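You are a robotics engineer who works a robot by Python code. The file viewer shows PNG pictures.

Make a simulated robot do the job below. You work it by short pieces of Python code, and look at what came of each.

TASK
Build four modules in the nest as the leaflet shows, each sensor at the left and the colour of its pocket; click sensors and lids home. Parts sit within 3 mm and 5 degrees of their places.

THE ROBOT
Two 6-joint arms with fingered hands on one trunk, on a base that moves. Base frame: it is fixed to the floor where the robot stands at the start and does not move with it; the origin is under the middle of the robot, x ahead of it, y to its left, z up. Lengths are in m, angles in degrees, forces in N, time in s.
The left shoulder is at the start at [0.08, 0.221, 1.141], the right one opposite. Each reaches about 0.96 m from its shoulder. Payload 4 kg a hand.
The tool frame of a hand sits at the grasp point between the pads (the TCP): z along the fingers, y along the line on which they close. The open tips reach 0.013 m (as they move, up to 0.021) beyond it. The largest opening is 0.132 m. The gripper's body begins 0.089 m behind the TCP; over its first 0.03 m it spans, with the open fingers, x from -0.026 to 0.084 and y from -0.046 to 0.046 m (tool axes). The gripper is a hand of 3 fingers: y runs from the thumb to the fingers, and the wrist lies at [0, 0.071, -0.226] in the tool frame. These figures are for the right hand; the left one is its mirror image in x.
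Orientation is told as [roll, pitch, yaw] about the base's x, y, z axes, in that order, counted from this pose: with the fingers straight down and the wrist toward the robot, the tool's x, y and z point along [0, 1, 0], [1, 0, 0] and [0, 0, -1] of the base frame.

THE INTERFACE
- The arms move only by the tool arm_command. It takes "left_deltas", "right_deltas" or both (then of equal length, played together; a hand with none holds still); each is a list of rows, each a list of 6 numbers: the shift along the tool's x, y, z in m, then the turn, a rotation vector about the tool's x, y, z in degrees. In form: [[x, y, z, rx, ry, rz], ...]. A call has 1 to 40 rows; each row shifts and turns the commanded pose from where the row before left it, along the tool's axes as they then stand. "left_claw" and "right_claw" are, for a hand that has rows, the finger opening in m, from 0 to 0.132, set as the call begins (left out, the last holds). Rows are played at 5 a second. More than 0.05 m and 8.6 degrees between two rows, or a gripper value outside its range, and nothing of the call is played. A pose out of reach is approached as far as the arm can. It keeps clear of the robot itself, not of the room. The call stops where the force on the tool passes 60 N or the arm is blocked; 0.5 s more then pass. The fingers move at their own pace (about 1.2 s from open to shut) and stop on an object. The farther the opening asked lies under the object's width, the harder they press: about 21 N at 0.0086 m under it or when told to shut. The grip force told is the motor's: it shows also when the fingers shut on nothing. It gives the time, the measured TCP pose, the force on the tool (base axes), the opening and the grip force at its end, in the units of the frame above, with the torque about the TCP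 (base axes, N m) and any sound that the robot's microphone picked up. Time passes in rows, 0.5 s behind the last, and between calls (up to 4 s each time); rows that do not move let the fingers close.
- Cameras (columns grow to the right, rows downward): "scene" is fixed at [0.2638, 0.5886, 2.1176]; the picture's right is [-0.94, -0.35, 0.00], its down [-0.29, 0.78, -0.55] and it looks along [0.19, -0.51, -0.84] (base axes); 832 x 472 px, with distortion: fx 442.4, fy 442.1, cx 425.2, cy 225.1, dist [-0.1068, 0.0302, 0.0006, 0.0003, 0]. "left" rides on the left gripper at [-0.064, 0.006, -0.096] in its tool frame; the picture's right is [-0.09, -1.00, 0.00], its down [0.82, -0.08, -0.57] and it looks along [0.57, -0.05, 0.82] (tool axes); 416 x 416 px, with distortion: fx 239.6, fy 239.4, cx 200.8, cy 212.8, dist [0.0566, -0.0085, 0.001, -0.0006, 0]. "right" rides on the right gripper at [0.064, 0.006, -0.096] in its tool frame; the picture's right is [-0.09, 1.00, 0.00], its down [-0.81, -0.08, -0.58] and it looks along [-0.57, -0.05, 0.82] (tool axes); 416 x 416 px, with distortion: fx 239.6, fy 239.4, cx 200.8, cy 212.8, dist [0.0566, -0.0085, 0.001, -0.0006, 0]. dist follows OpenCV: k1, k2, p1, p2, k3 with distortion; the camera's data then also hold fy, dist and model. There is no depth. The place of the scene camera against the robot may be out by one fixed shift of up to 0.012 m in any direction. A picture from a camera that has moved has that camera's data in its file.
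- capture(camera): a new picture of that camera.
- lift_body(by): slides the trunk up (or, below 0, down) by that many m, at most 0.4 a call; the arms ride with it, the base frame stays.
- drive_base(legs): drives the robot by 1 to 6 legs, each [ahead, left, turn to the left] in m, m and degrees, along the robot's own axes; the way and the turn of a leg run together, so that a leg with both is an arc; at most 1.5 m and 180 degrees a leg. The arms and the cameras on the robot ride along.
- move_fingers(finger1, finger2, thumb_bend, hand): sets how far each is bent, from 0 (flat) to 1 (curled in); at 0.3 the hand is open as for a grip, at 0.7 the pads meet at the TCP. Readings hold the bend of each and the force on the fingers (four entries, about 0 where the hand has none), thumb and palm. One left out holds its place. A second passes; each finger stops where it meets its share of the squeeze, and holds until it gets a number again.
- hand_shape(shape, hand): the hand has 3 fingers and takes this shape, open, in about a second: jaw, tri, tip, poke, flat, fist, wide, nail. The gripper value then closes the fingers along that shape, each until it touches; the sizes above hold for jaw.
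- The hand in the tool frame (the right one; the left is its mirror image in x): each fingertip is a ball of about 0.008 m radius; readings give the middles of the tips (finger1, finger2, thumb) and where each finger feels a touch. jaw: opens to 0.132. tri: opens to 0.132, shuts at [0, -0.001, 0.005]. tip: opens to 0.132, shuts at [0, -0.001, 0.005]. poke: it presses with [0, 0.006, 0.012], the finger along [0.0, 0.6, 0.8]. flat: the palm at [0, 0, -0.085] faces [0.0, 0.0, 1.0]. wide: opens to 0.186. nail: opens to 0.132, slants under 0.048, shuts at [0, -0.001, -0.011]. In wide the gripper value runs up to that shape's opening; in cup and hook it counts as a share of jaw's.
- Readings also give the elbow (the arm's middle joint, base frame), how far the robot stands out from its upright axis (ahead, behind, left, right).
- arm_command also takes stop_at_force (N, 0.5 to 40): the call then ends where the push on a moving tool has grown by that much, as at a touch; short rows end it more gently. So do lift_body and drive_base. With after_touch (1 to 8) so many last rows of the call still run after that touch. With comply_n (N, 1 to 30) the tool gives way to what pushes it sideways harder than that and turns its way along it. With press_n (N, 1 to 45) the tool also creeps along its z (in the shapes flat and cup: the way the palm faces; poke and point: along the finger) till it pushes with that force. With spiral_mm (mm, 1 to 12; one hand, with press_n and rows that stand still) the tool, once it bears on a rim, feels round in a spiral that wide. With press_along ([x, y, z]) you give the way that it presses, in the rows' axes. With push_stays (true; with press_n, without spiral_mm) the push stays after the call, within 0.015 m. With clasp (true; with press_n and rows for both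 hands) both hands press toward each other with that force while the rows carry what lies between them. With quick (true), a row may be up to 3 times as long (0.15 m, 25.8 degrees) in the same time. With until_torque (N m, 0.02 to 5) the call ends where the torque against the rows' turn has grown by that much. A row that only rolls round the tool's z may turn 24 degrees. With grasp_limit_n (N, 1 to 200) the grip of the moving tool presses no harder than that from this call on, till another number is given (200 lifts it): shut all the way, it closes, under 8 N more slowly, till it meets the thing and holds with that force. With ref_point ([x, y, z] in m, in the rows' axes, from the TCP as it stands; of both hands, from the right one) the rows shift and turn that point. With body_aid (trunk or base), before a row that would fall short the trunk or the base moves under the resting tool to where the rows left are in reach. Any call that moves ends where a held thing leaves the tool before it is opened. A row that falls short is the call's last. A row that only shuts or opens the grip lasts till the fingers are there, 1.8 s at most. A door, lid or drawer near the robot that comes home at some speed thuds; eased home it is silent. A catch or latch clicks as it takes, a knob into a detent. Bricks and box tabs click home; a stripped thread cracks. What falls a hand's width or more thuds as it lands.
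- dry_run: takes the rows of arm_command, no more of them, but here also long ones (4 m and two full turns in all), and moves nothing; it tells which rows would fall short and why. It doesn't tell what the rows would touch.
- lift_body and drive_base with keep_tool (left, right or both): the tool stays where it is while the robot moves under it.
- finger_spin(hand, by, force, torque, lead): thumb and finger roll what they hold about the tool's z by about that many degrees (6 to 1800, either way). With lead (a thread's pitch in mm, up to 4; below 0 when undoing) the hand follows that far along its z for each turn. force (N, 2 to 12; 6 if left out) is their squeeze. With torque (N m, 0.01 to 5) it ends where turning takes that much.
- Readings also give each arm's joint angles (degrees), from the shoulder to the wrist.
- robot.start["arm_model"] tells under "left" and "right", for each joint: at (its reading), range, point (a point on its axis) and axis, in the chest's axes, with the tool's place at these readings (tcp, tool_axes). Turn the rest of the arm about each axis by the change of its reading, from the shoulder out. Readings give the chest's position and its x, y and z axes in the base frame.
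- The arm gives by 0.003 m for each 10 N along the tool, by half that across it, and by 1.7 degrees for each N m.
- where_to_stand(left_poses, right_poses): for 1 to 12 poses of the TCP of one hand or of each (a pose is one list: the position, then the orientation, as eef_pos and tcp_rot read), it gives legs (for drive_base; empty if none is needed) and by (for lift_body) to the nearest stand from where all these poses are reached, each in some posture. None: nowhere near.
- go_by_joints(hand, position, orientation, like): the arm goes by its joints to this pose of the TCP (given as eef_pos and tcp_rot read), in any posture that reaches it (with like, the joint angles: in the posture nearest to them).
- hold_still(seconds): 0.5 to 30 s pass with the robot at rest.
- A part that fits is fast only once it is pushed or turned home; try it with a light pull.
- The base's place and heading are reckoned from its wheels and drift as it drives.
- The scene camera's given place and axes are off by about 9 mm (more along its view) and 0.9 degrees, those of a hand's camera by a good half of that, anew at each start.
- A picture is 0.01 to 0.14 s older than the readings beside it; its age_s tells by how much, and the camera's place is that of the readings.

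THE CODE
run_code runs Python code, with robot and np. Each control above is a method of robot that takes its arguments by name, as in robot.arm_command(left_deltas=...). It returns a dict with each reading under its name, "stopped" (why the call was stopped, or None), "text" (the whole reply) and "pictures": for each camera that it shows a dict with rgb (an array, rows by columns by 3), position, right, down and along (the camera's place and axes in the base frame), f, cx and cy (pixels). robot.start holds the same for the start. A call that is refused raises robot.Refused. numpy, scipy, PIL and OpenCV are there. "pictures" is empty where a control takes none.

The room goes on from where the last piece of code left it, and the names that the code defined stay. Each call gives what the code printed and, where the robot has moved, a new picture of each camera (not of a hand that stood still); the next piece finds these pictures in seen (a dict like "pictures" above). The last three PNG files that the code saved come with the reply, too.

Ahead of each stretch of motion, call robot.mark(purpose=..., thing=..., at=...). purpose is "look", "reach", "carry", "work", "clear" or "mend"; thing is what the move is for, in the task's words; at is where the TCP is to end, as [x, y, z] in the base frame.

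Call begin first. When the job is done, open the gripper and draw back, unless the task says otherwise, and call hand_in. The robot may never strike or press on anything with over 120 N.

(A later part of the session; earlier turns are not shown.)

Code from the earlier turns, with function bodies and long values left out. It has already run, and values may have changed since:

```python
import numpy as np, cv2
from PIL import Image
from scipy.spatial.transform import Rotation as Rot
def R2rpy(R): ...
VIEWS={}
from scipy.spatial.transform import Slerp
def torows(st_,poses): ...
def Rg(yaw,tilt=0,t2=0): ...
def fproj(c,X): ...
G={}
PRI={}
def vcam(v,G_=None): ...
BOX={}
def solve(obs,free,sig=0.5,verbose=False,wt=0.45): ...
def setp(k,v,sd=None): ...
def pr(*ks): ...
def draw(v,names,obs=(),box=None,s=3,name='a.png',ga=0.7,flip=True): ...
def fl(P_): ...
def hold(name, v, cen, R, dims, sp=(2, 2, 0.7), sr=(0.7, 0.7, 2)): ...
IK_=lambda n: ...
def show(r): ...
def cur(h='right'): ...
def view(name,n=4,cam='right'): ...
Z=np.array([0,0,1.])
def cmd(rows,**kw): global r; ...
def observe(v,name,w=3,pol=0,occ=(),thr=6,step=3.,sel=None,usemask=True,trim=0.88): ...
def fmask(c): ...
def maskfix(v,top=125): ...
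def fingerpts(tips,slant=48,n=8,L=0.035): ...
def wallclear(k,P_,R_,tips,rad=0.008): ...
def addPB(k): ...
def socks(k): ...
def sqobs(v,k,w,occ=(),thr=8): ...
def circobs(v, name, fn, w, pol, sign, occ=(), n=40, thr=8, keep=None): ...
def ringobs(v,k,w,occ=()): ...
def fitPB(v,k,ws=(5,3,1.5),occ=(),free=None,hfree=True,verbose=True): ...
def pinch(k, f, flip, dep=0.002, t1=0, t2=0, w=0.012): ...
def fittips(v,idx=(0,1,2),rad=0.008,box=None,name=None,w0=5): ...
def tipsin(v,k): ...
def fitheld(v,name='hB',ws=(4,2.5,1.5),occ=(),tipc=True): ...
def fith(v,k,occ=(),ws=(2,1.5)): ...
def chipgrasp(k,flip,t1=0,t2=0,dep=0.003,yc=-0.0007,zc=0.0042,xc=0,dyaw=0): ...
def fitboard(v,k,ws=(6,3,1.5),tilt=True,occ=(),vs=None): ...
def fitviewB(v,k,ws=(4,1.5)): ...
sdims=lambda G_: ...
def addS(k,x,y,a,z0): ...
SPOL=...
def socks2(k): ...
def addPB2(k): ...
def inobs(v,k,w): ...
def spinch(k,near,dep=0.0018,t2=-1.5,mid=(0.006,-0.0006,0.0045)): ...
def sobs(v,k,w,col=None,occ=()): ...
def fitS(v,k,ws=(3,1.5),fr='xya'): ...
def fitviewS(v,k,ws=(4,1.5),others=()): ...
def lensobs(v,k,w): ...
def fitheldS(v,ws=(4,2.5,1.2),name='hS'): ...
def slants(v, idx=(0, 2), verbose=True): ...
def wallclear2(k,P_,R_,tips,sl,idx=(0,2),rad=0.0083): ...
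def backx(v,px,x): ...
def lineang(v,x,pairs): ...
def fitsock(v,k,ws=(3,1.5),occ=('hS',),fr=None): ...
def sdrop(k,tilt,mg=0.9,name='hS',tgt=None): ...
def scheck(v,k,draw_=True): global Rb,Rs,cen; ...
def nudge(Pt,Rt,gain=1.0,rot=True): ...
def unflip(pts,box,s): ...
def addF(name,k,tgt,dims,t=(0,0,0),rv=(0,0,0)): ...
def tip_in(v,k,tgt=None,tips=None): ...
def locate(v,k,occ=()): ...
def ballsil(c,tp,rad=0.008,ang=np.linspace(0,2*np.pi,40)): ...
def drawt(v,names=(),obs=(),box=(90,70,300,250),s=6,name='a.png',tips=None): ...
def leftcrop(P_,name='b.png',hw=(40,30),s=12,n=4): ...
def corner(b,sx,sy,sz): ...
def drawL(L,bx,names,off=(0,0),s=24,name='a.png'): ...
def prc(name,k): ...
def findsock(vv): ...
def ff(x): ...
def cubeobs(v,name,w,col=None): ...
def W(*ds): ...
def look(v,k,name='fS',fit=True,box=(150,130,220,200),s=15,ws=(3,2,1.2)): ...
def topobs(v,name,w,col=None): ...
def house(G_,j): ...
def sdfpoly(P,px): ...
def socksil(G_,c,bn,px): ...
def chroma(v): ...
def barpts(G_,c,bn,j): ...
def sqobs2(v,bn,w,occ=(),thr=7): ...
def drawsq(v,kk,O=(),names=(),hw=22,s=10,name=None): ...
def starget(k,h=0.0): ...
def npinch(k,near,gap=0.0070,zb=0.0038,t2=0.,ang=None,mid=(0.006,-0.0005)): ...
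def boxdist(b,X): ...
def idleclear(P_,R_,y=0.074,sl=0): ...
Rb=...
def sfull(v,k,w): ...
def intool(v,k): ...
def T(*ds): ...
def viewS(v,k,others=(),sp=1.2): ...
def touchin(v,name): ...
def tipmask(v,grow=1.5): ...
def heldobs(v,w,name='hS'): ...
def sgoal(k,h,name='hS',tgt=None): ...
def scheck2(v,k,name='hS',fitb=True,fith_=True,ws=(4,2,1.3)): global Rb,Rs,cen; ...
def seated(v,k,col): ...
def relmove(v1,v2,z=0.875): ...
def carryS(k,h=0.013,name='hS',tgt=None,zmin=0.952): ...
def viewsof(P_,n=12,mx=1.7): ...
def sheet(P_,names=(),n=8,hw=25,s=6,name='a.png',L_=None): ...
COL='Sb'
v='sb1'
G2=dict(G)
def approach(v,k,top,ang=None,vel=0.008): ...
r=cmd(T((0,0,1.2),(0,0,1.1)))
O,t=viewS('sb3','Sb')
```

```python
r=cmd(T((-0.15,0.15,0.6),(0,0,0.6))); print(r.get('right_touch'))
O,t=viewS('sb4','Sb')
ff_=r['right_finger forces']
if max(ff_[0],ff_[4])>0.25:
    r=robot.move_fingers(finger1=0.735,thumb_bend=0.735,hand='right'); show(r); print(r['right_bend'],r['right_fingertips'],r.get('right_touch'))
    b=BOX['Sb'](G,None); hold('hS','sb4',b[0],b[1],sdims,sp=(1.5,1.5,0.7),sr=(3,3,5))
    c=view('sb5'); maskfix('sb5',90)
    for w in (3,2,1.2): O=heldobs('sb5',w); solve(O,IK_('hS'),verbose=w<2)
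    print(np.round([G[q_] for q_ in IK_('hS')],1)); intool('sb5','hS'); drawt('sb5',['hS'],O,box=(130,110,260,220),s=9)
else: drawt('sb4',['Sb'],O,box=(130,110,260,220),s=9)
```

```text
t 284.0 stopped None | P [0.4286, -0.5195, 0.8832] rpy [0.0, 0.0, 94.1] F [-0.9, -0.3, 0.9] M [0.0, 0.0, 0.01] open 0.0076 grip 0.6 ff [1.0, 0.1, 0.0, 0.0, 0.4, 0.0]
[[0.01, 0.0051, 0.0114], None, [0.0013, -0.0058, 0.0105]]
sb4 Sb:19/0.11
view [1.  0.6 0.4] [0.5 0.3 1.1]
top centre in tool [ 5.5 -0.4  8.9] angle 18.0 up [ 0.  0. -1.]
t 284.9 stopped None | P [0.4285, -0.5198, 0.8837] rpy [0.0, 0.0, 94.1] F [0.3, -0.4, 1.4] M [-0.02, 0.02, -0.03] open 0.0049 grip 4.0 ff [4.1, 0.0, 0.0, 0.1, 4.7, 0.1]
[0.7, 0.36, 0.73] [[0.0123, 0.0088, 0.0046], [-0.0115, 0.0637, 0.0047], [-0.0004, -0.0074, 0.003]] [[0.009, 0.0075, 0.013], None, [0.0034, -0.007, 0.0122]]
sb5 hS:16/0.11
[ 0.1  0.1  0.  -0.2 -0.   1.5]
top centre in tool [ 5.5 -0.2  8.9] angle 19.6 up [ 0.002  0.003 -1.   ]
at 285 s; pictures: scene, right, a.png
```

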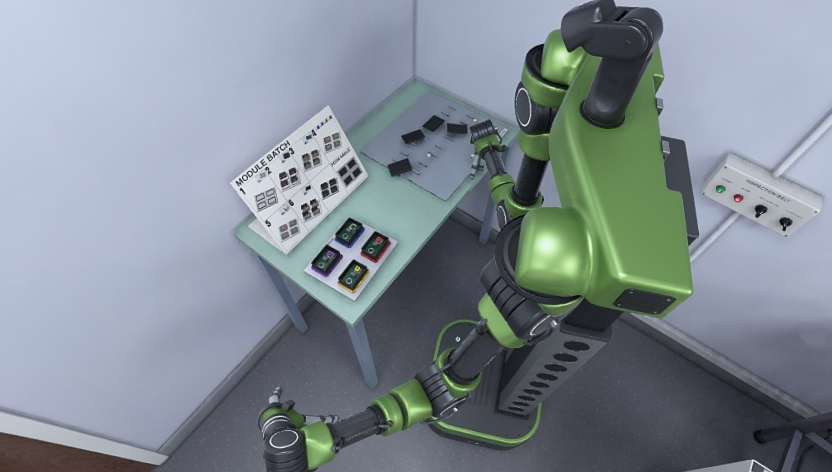

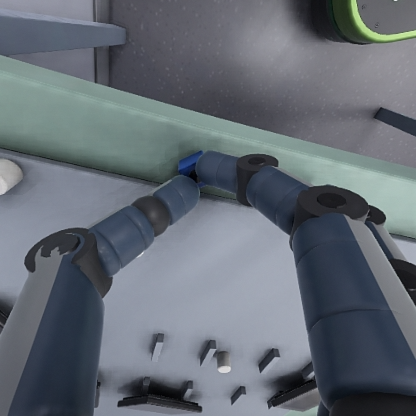

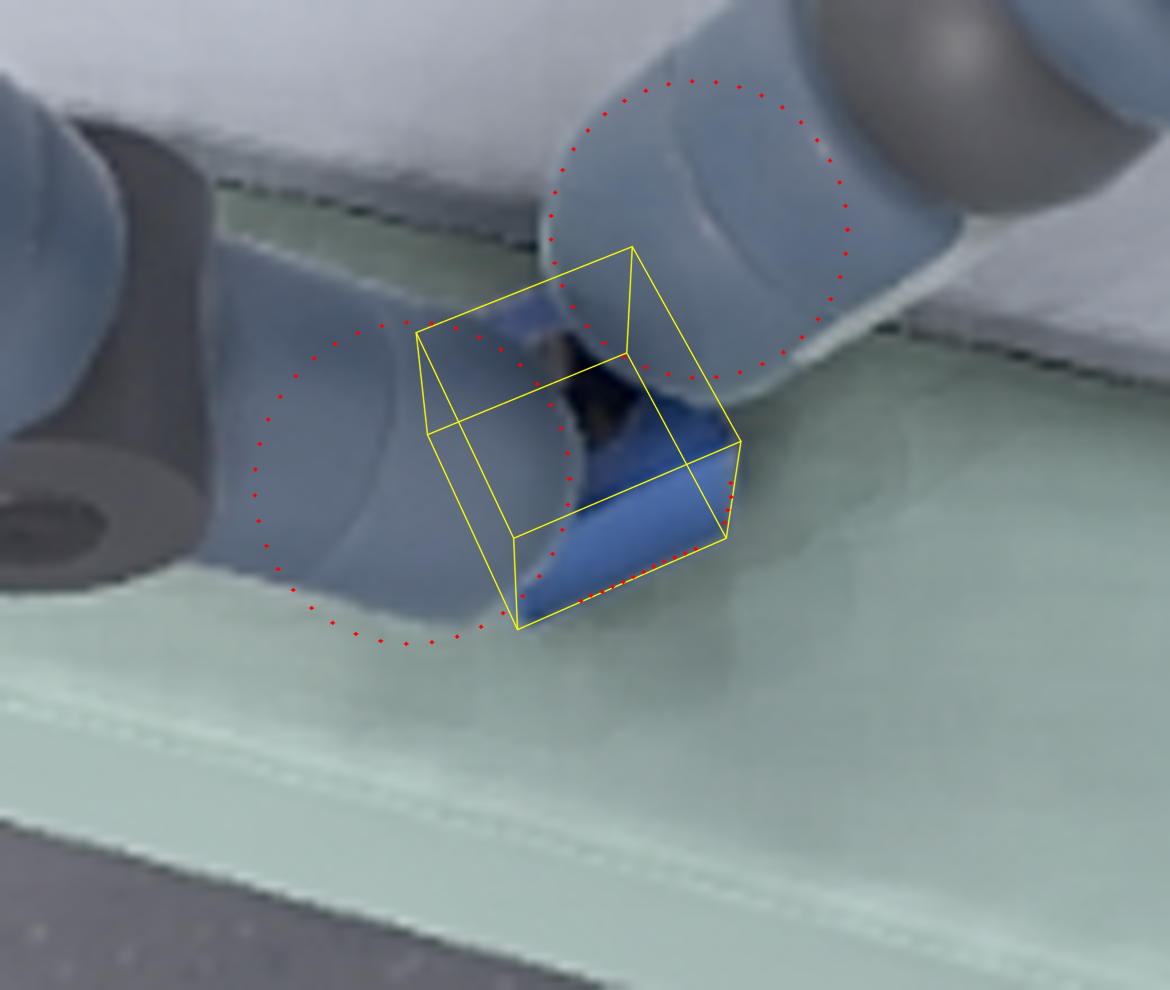

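```python
robot.mark(purpose='carry',thing='blue sensor',at=fl(starget('Pb')[0]+Z*0.017))
r=cmd(T((0,0,-0.6),(0,0,-0.8),(0,0,-1.5),(0,0,-2.5))); print(r['right_bend'],r.get('right_touch'))
c=view('sb6'); maskfix('sb6',90); PRI['hS_t2']=(0.5,0.5)
for w in (2,1.2): O=heldobs('sb6',w); solve(O,IK_('hS'),verbose=w<2)
print(np.round([G[q_] for q_ in IK_('hS')],1)); intool('sb6','hS'); drawt('sb6',['hS'],O,box=(130,110,260,220),s=9,name='b.png')
ff_=r['right_finger forces']
if min(ff_[0],ff_[4])>1.8 and np.abs([G[q_] for q_ in IK_('hS')][:3]).max()<1.5:
    carryS('Pb'); bot=scheck2('sb7','Pb')
```

```text
t 286.1 stopped None | P [0.43, -0.52, 0.8898] rpy [0.0, 0.0, 94.1] F [-0.5, 1.1, 1.0] M [-0.01, 0.04, -0.02] open 0.0049 grip 3.4 ff [3.5, 0.1, 0.0, 0.0, 3.8, 0.1]
[0.7, 0.36, 0.74] [[0.0086, 0.0067, 0.0126], None, [0.0046, -0.0071, 0.0119]]
sb6 hS:20/0.09
[ 0.1  0.6  0.5 -0.8  0.4  2.5]
top centre in tool [5.7 0.3 8.4] angle 20.5 up [-0.001  0.016 -1.   ]
[ 0.7434 -0.0868  0.9227] [-1.000e-01 -9.000e-01  1.503e+02] {'Pp': 63.4, 'Pb': 15.2, 'Py': 62.7, 'Pr': 15.6}
rows 21 margins [43  9 29 37 46 24 87] max step 6.2 room 0.100 q_end [  -9   11    0   87  -29  -70 -131]
t 290.6 stopped None | P [0.7408, -0.0867, 0.9248] rpy [-0.4, -1.0, 150.4] F [-0.6, -0.8, -0.9] M [-0.01, -0.02, -0.02] open 0.0048 grip 3.1 ff [3.2, 0.1, 0.0, 0.1, 3.2, 0.0]
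   err mm/deg [-2.6  0.1  2.1] [ 0.31 -0.1   0.04]
[0.69, 0.36, 0.74] [[0.0066, 0.0077, 0.0126], None, [0.0059, -0.0073, 0.0118]]
Traceback (most recent call last):
  File "code232", line 8, in <module>
    carryS('Pb'); bot=scheck2('sb7','Pb')
                      ~~~~~~~^^^^^^^^^^^^
  File "code207", line 5, in scheck2
    for w in (2,1.2): O=heldobs(v,w,name); solve(O,IK_(name))
                                           ~~~~~^^^^^^^^^^^^^
  File "code29", line 76, in solve
    s_=least_squares(f,np.zeros(len(free)),diff_step=None,x_scale='jac',max_nfev=30)
  File "code29", line 73, in f
    e=np.concatenate([obsres(o,G_,cs[o['v']])*o.get('wt',1) for o in obs])/sig
      ~~~~~~~~~~~~~~^^^^^^^^^^^^^^^^^^^^^^^^^^^^^^^^^^^^^^^^^^^^^^^^^^^^^^
ValueError: need at least one array to concatenate
at 291 s; pictures: scene, right, b.png
```

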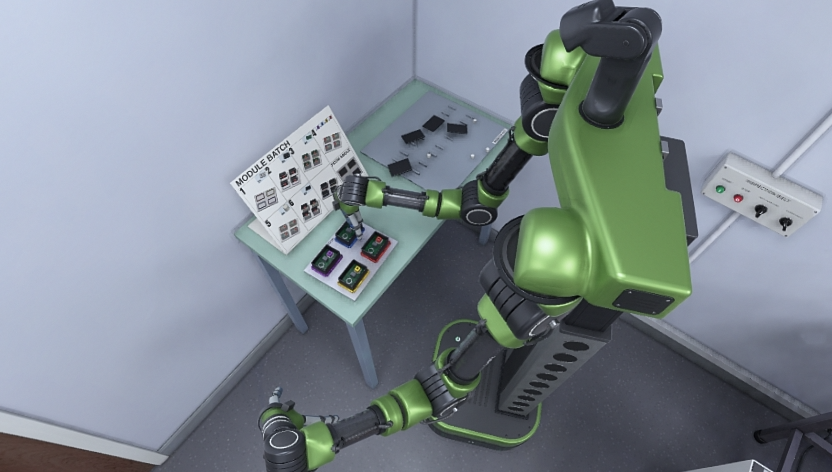

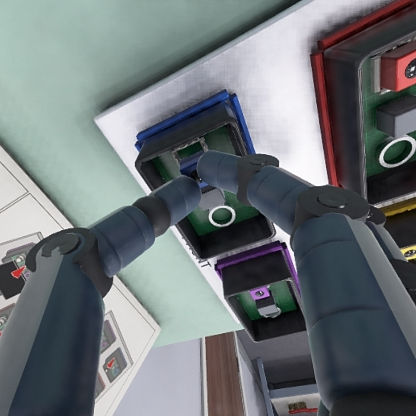

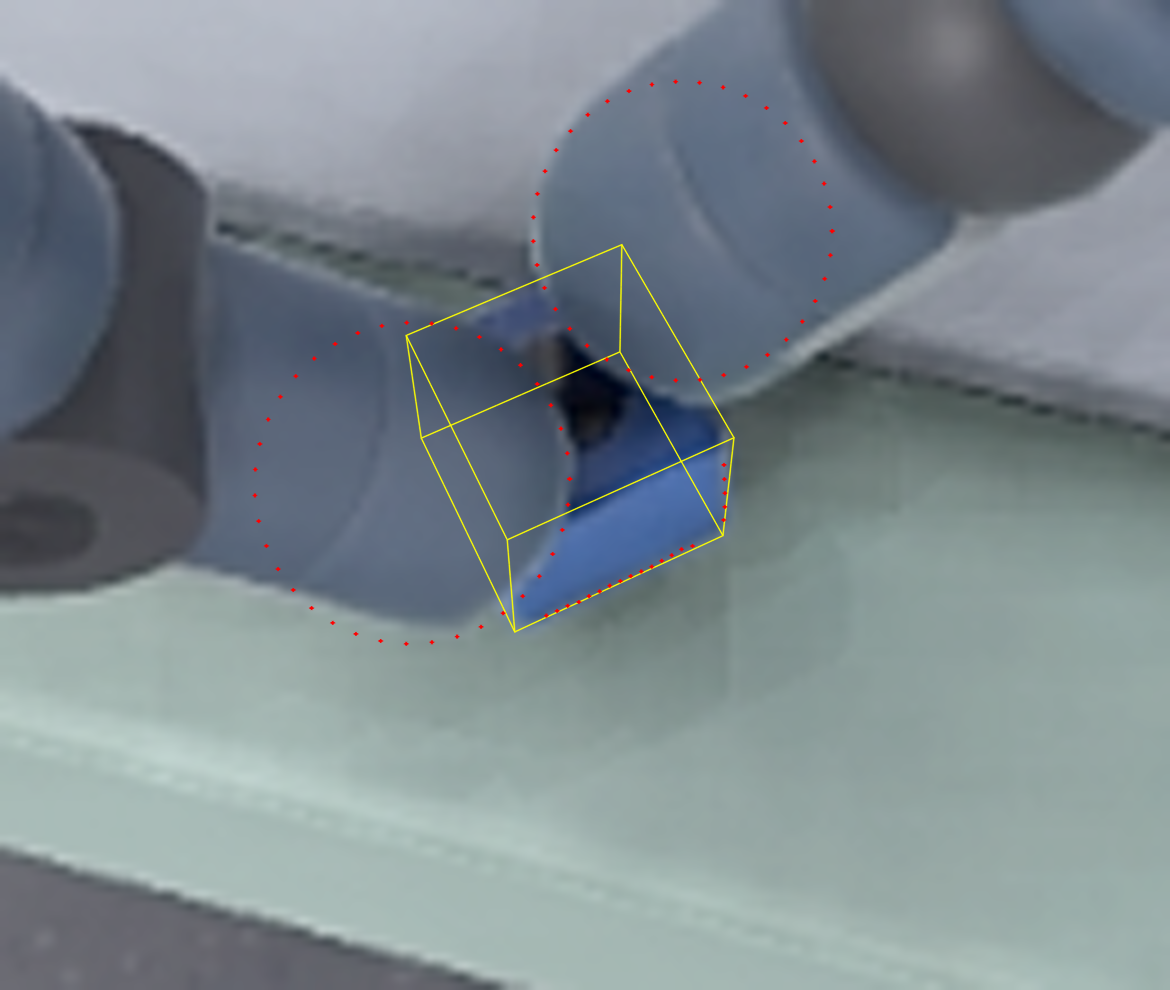

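```python
_maskfix=maskfix
def maskfix(v,*a,**k):
    _maskfix(v,*a,**k)
    if COL=='Sb':
        im=VIEWS[v]['rgb'].astype(float); blue=(im[...,2]-im[...,1]>0.33*im[...,2])&(im[...,2]>35); blue[:140]=0; blue[195:]=0; blue[:,:170]=0; blue[:,210:]=0
        V=VIEWS[v]; m=fmask(V).copy(); m[cv2.dilate(blue.astype(np.uint8),np.ones((5,5),np.uint8))>0]=0
        c=vcam(v); t=np.zeros((416,416),np.uint8)
        for tp in (V['tips'][0],V['tips'][2]): cv2.fillPoly(t,[np.round(ballsil(c,tp,0.0093)).astype(np.int32)],1)
        m[t>0]=1; V['mask']=m
setp('hS_t2',-0.6,0.3)
bot=scheck2('sb7','Pb'); intool('sb7','hS')
```

```text
sb7 nest:26/0.15 Pp0:2/0.09 Pp2:1/0.13 Pb0:7/0.08 Pb1:12/0.11 Pr1:5/0.09 Pr2:17/0.06 b0:4/0.49 b2:8/0.64 ro:33/0.07 ri:40/0.12
inhand [ 0.4  0.7 -0.6 -0.6 -0.3  1.4] board [ 2.26  1.86 -0.37] view [-0.1 -1.2 -0.5]
bottom in socket frame [-0.75 -1.83 13.74] rot [-0.2  1.1 -0.1]
top centre in tool [5.4 0.4 9.4] angle 19.4 up [ 0.009  0.008 -1.   ]
at 291 s; pictures: a.png
```

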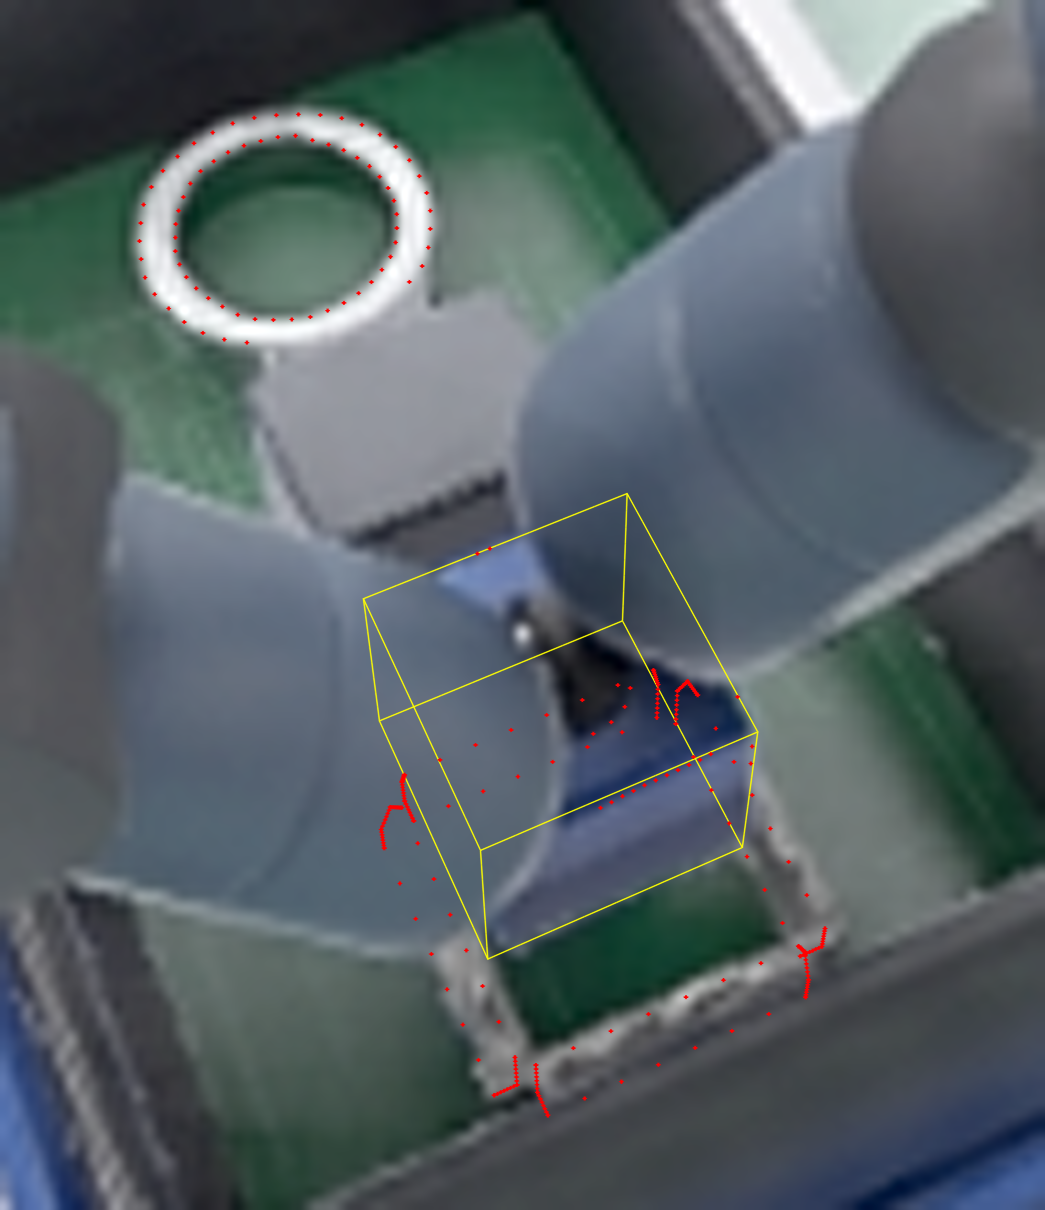

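```python
r=cmd(W((0.5,1.2,-3),(0.25,0.8,-2.8),(0,0,-1.4)),stop_at_force=3); print(r.get('right_touch'))
bot=scheck2('sb8','Pb',fith_=False)
```

```text
t 291.7 stopped None | P [0.7421, -0.0863, 0.9167] rpy [-0.5, -1.0, 150.4] F [0.9, -0.5, 2.6] M [0.01, 0.06, -0.02] open 0.0046 grip 3.6 ff [3.0, 0.0, 0.0, 0.0, 4.2, 0.0]
[[0.0072, 0.0066, 0.0138], None, [0.0034, -0.0063, 0.0124]]
sb8 nest:27/0.12 Pp2:1/0.19 Pb0:6/0.08 Pb1:12/0.05 Py1:1/1.05 Pr1:1/0.01 Pr2:18/0.10 b0:2/0.57 ro:31/0.08 ri:40/0.08
inhand [ 0.4  0.7 -0.6 -0.6 -0.3  1.4] board [1.64 1.5  0.41] view [-0.5 -0.2 -0.8]
bottom in socket frame [-0.11 -0.82  5.45] rot [-0.1  1.1 -0.8]
at 292 s; pictures: scene, right, a.png
```

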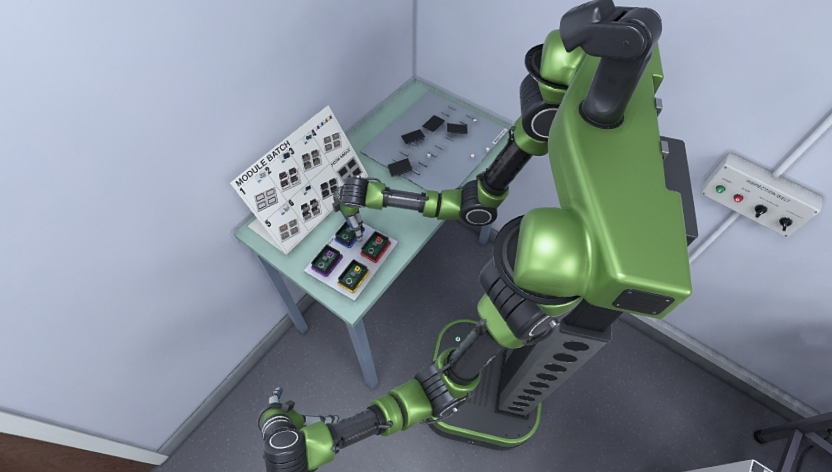

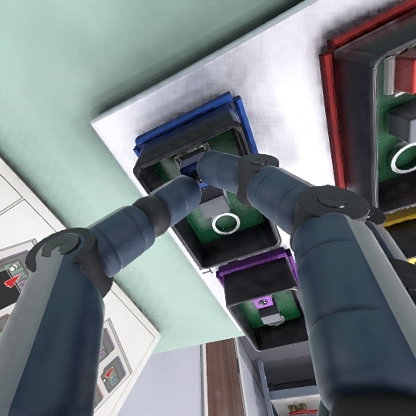

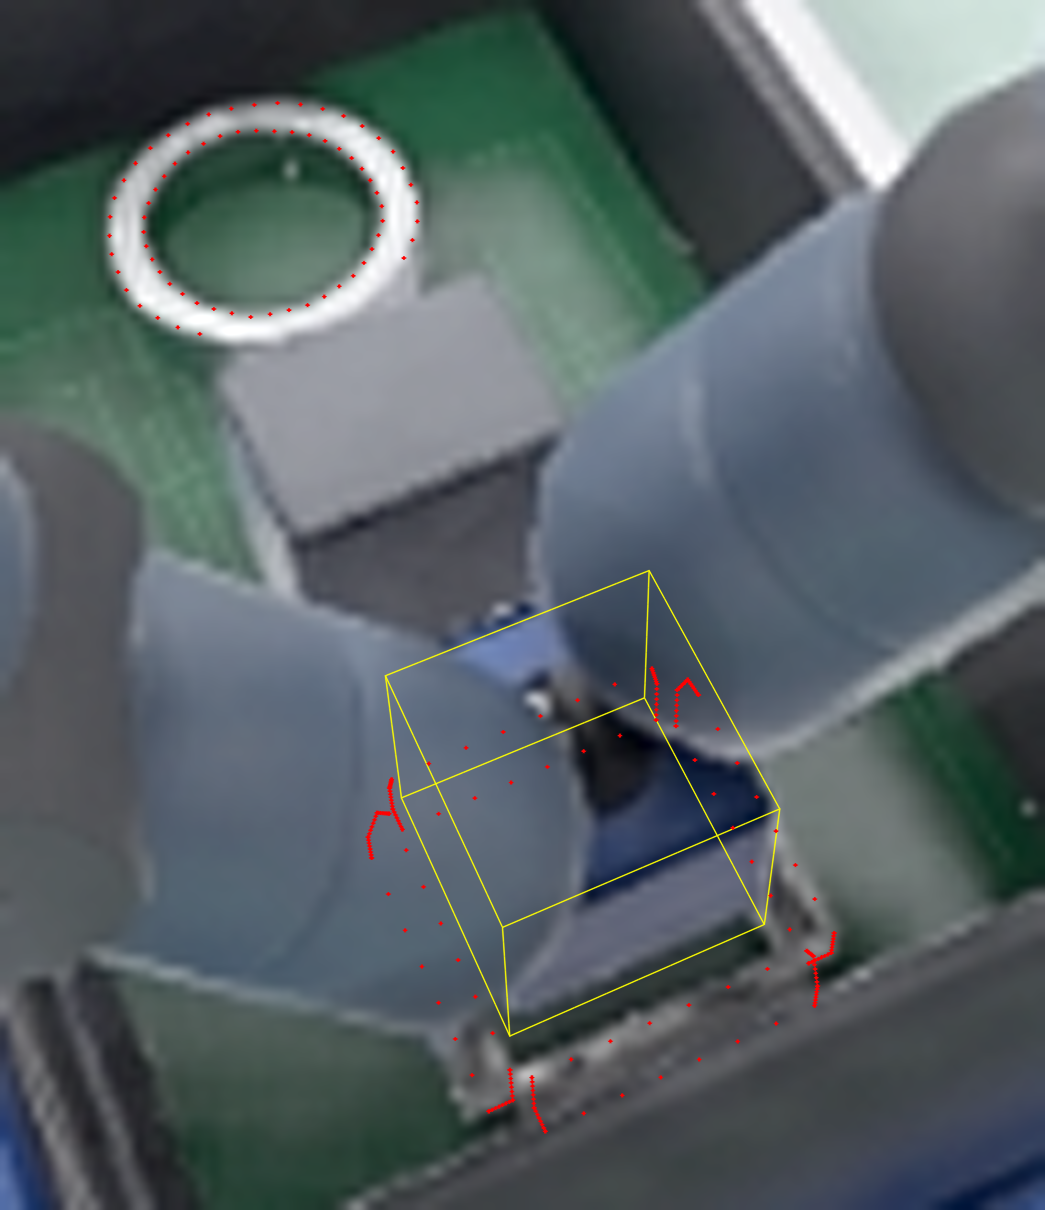

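```python
bxx=(165,135,215,190)
def blueobs(v,w,name='hS'):
    sel1=lambda a,sb,sc,f1,f2:(f1!=f2)
    return [observe(v,name,w,np.array([-0.2,-0.3,0.9]),sel=sel1,trim=.8,thr=2.5,step=1.2),lensobs(v,name,w),observe(v,name,w,0,sel=lambda a,sb,sc,f1,f2:f1 and f2,trim=.75,thr=2,step=1.2)]
ims=[draw(vv,['hS'],box=bxx,s=12,name=None,ga=0.55) for vv in('sb7','sb8')]; ims2=[draw(vv,[],box=bxx,s=12,name=None,ga=0.55) for vv in('sb7','sb8')]
Image.fromarray(np.vstack([np.hstack(ims),np.hstack(ims2)])).save('a.png'); print(SPOL)
```

```text
{'Sy': array([-0.4, -0.3,  0.7]), 'Sp': array([-0.3,  0.8, -0.5]), 'Sr': array([-0.8,  0.4,  0.4]), 'Sb': array([ 0.6,  0.1, -0.7])}
at 292 s; pictures: a.png
```

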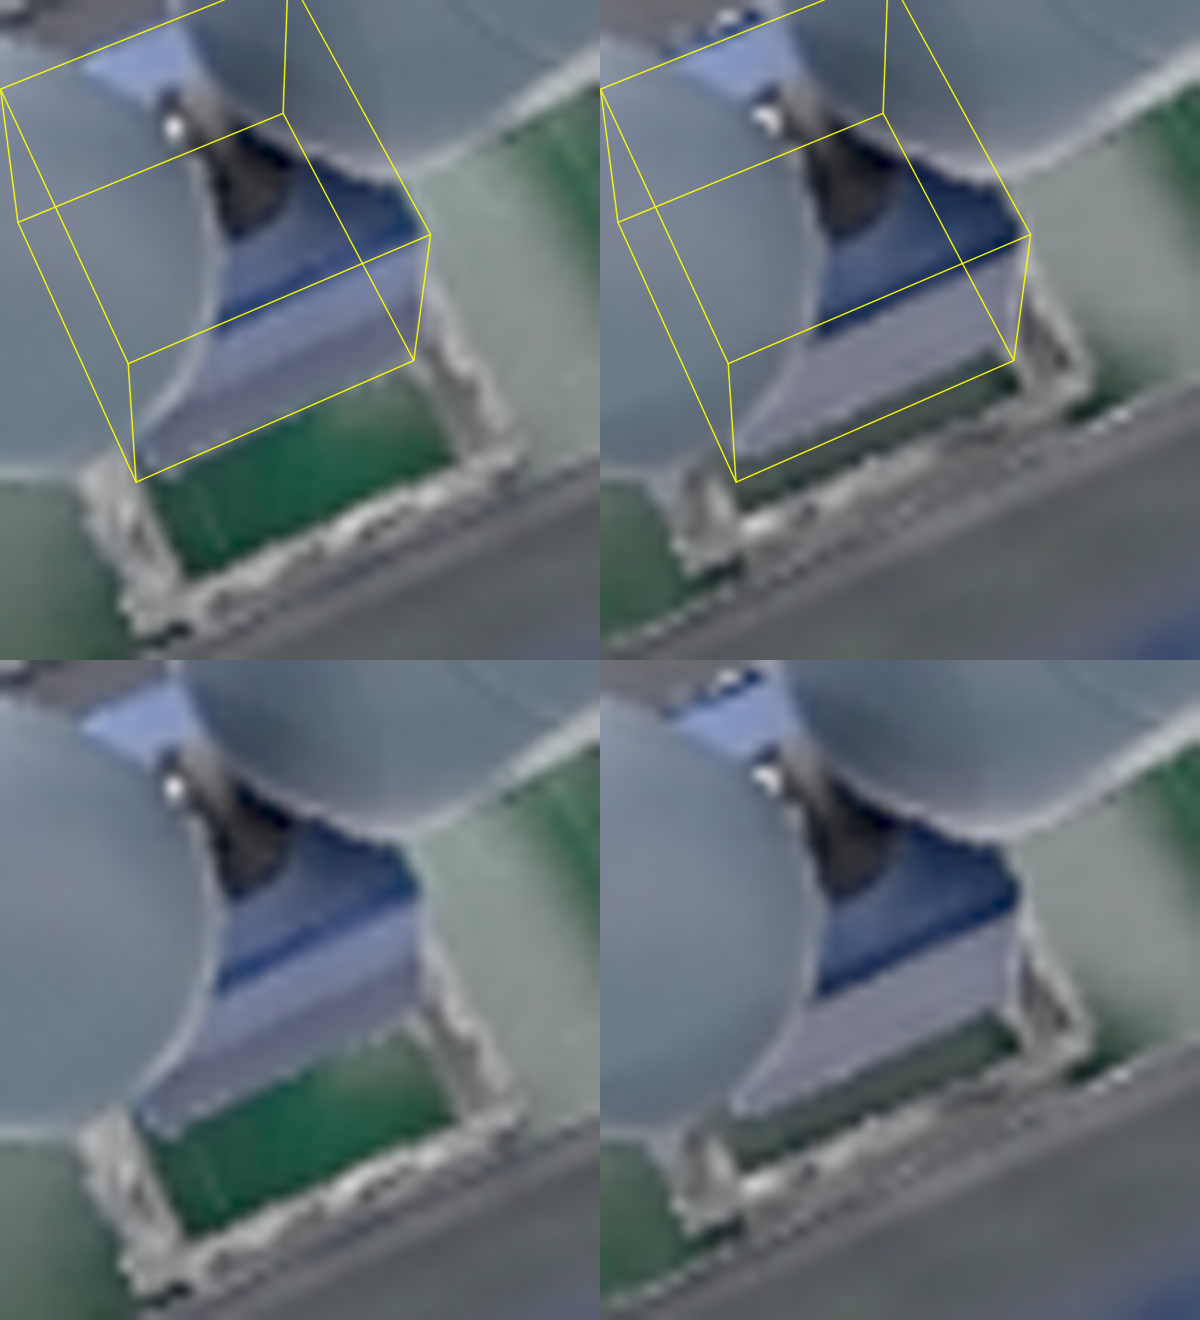

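```python
r=cmd(W((0.3,0.1,1.2),(0.7,0.2,0),(0,0,-1.0),(0,0,-1.2),(0,0,-1.0),(0,0,-0.8)),stop_at_force=2.5); print(r.get('right_touch'))
bot=scheck2('sb9','Pb',fitb=True,fith_=False); print('F',np.round(Rb.T@r['right_force'],1))
```

```text
t 293.3 stopped stopped in row 6 (right hand): the force on the tool changed by as much as was asked; the commanded pose now lies on the row's line, as far along as the tool got | P [0.7431, -0.0881, 0.9164] rpy [-0.5, -1.0, 150.4] F [0.0, 0.1, -0.4] M [-0.02, -0.03, 0.02] open 0.0046 grip 4.1 ff [3.6, 0.0, 0.0, 0.0, 3.3, 0.0]
   > stopped in row 6 (right hand): the force on the tool changed by as much as was asked; the commanded pose now lies on the row's line, as far along as the tool got
[[0.007, 0.0072, 0.0149], None, [0.0046, -0.0064, 0.0112]]
sb9 nest:27/0.09 Pp2:1/0.16 Pb0:6/0.03 Pb1:11/0.04 Pr1:2/0.03 Pr2:18/0.11 ro:31/0.06 ri:37/0.10
inhand [ 0.4  0.7 -0.6 -0.6 -0.3  1.4] board [ 1.39  1.94 -0.08] view [-0.9  0.  -0.3]
bottom in socket frame [ 1.26 -0.3   5.19] rot [-0.2  1.1 -0.4]
F [-0.1 -0.  -0.4]
at 293 s; pictures: scene, a.png
```

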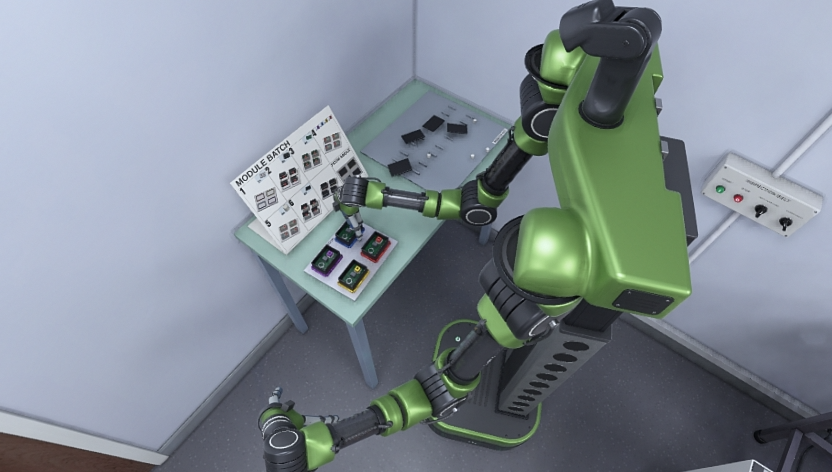

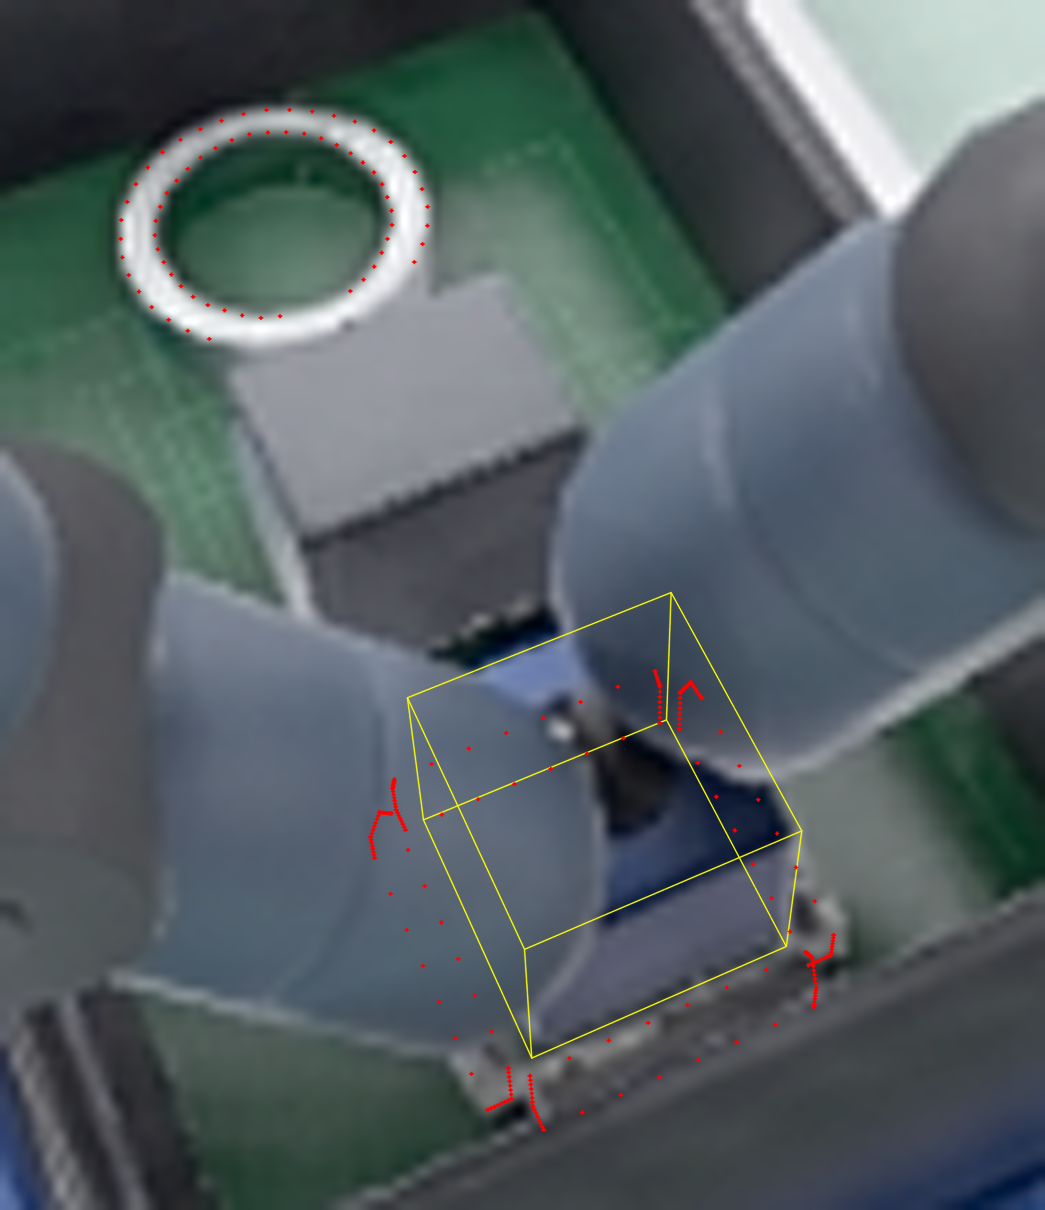

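```python
def zoomS(vv,kk,s=13,hw=21):
    c=vcam(vv); x,y=fproj(c,np.array([starget(kk,-0.002)[0]+starget(kk)[1]@np.array([0.004,0,0])]))[0].astype(int)
    im=np.ascontiguousarray(draw(vv,[],box=(x-hw,y-hw+4,x+hw,y+hw-4),s=s,name=None,ga=0.5)); cv2.putText(im,vv,(4,20),0,0.7,(255,0,0),2); return im
c=view('sb9b',n=12); VIEWS['sb9']['rgb']=c['rgb']
ims=[zoomS(*x) for x in[('sp8','Pp'),('sp9','Pp'),('sr7','Pr'),('sr8','Pr'),('sb8','Pb'),('sb9','Pb')]]
Image.fromarray(np.vstack([np.hstack(ims[i:i+2]) for i in (0,2,4)])).save('a.png')
```

```text
at 293 s; pictures: a.png
```

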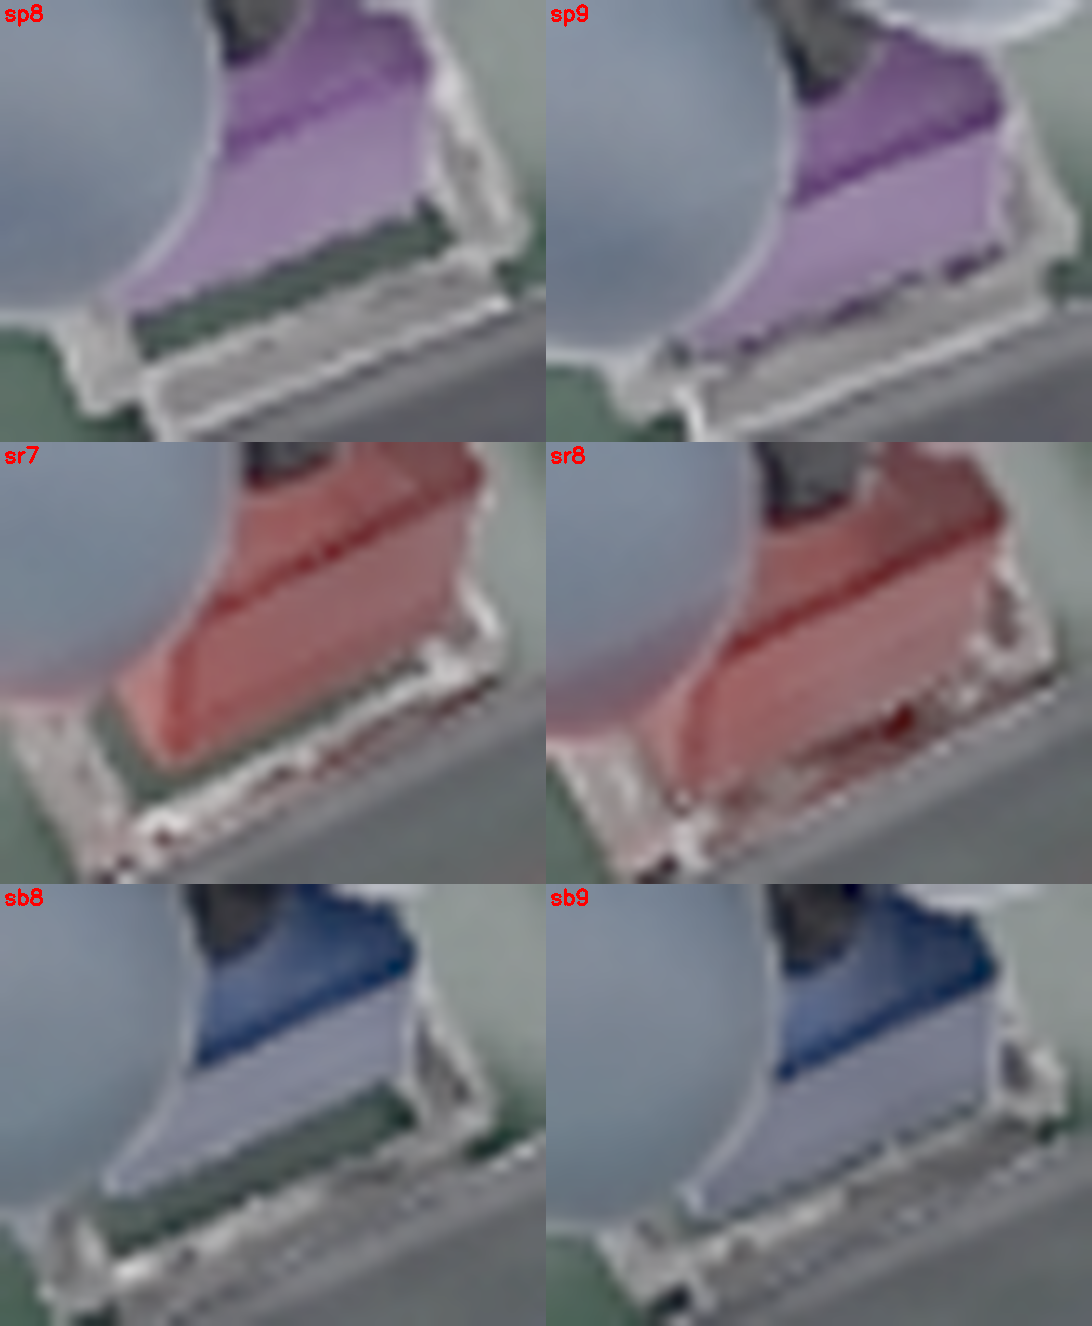

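```python
r=cmd(W((-0.25,0.15,-0.6),(0,0,-1.0),(0,0,-1.0)),stop_at_force=3); print(r.get('right_touch'))
bot=scheck2('sb10','Pb',fitb=True,fith_=False); print('F',np.round(Rb.T@r['right_force'],1))
Image.fromarray(np.hstack([zoomS('sb9','Pb'),zoomS('sb10','Pb')])).save('b.png')
```

```text
t 294.4 stopped None | P [0.7437, -0.087, 0.9148] rpy [-0.4, -1.0, 150.4] F [-0.6, 1.5, 0.6] M [-0.02, 0.02, 0.0] open 0.0046 grip 3.7 ff [4.1, 0.1, 0.0, 0.0, 3.6, 0.0]
[[0.0073, 0.0086, 0.0144], None, [0.0037, -0.0057, 0.0122]]
sb10 nest:27/0.10 Pp2:1/0.08 Pb0:6/0.10 Pb1:12/0.03 Py1:1/1.15 Pr1:2/0.11 Pr2:18/0.08 ro:31/0.05 ri:37/0.12
inhand [ 0.4  0.7 -0.6 -0.6 -0.3  1.4] board [ 1.48  2.   -0.1 ] view [-1.1 -1.1 -0.5]
bottom in socket frame [ 1.16 -0.28  3.25] rot [-0.2  1.1 -0.4]
F [-1.4 -0.8  0.6]
at 294 s; pictures: scene, a.png, b.png
```

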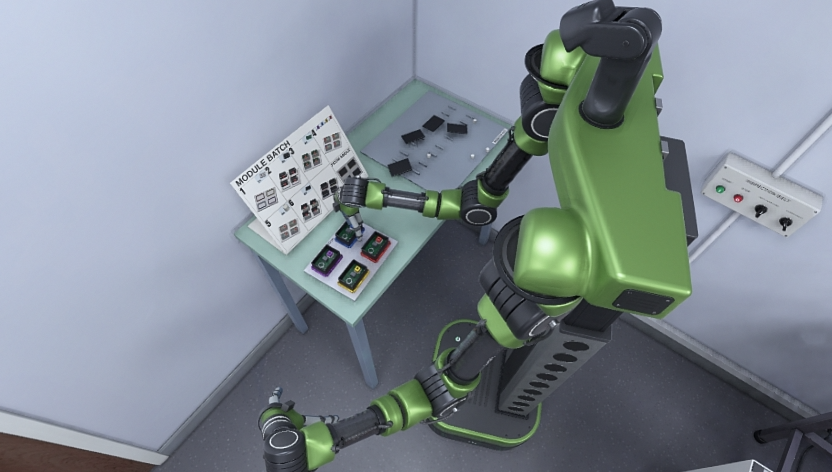

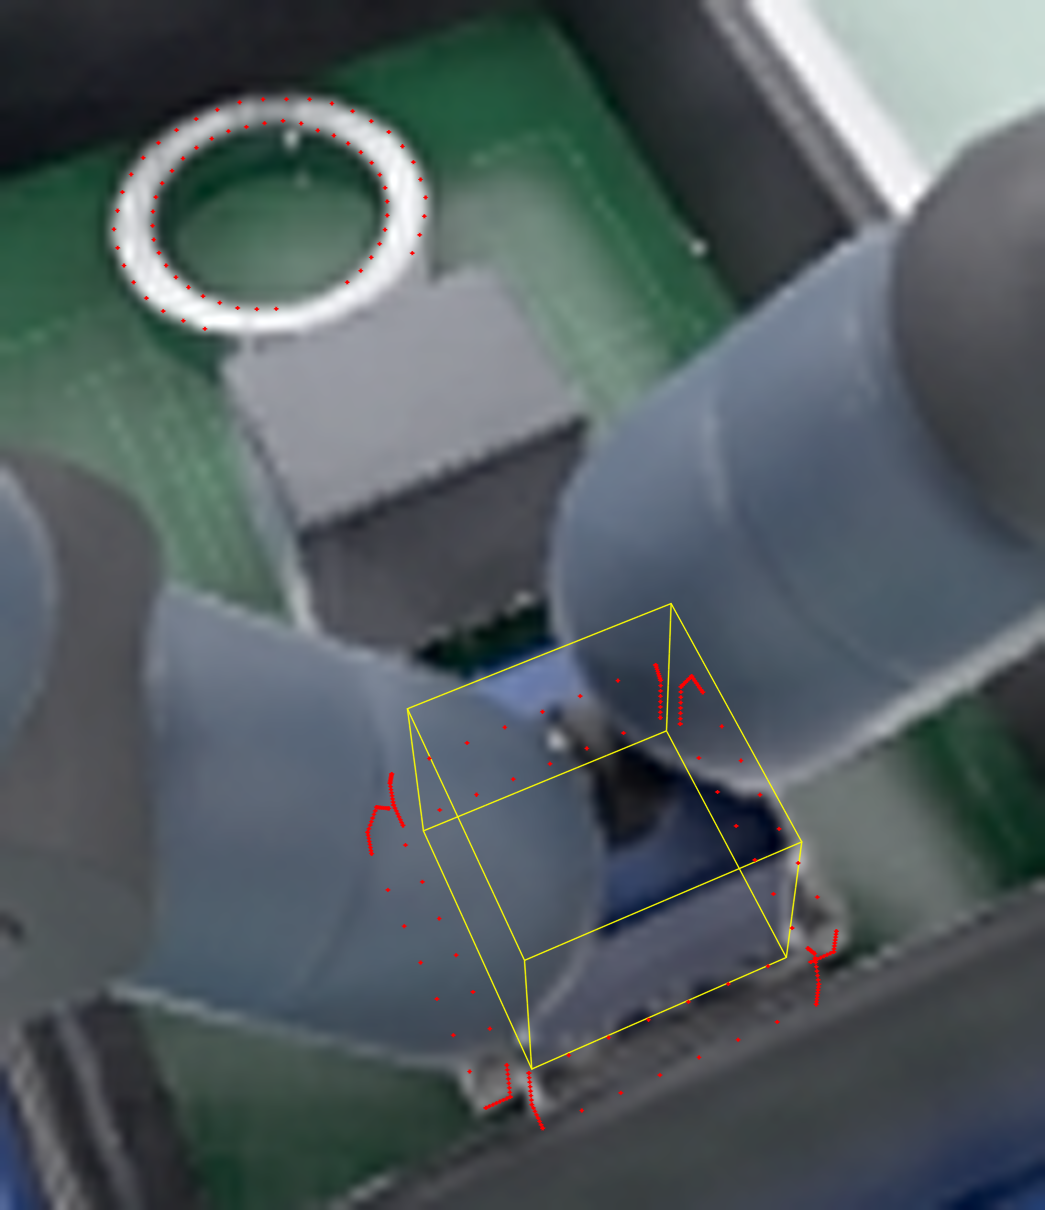

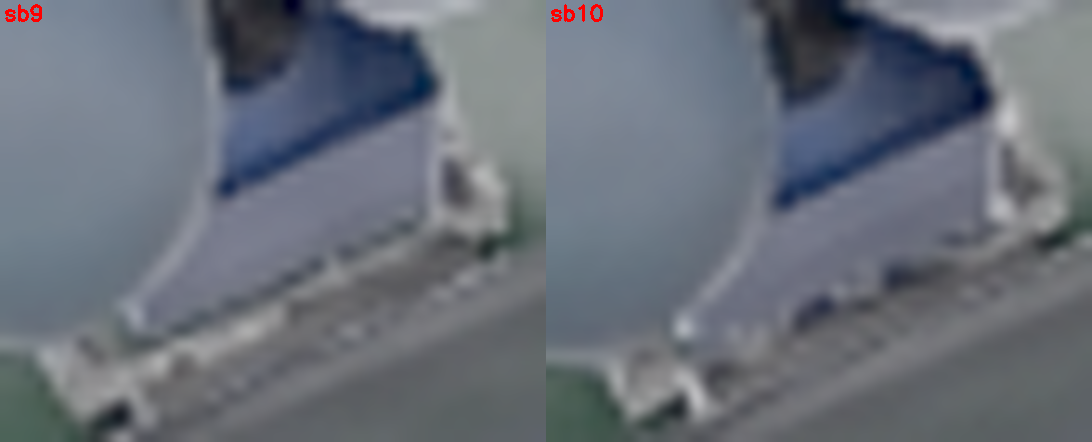

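```python
robot.mark(purpose='work',thing='blue sensor (click home)',at=fl(cur()[0]-Z*0.003))
r=cmd(W((-0.9,-0.8,-0.3),(0,0,-0.8),*[(0,0,-1.3)]*6),stop_at_force=10); print(r['right_bend'],r.get('right_touch'))
bot=scheck2('sb11','Pb',fitb=True,fith_=False); print('F',np.round(Rb.T@r['right_force'],1))
```

```text
t 296.4 stopped stopped in row 8 (right hand): the force on the tool changed by as much as was asked; the commanded pose now lies on the row's line, as far along as the tool got | P [0.7439, -0.0863, 0.9122] rpy [-0.4, -1.0, 150.4] F [-0.3, 0.4, 2.5] M [0.02, -0.02, 0.03] open 0.0045 grip 4.6 ff [3.7, 0.0, 0.0, 0.0, 4.9, 0.0]
   > heard: snap
   > stopped in row 8 (right hand): the force on the tool changed by as much as was asked; the commanded pose now lies on the row's line, as far along as the tool got
[0.7, 0.36, 0.72] [[0.008, 0.0075, 0.0124], None, [0.0029, -0.0065, 0.0138]]
sb11 nest:27/0.09 Pp2:1/0.26 Pb0:6/0.10 Pb1:13/0.10 Pr2:18/0.09 b0:2/1.17 ro:31/0.11 ri:37/0.14
inhand [ 0.4  0.7 -0.6 -0.6 -0.3  1.4] board [0.81 2.09 0.15] view [-1.1 -0.6 -0. ]
bottom in socket frame [ 0.24 -0.48  1.93] rot [-0.2  1.  -0.6]
F [-0.3 -0.4  2.5]
at 296 s; pictures: scene, a.png
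```

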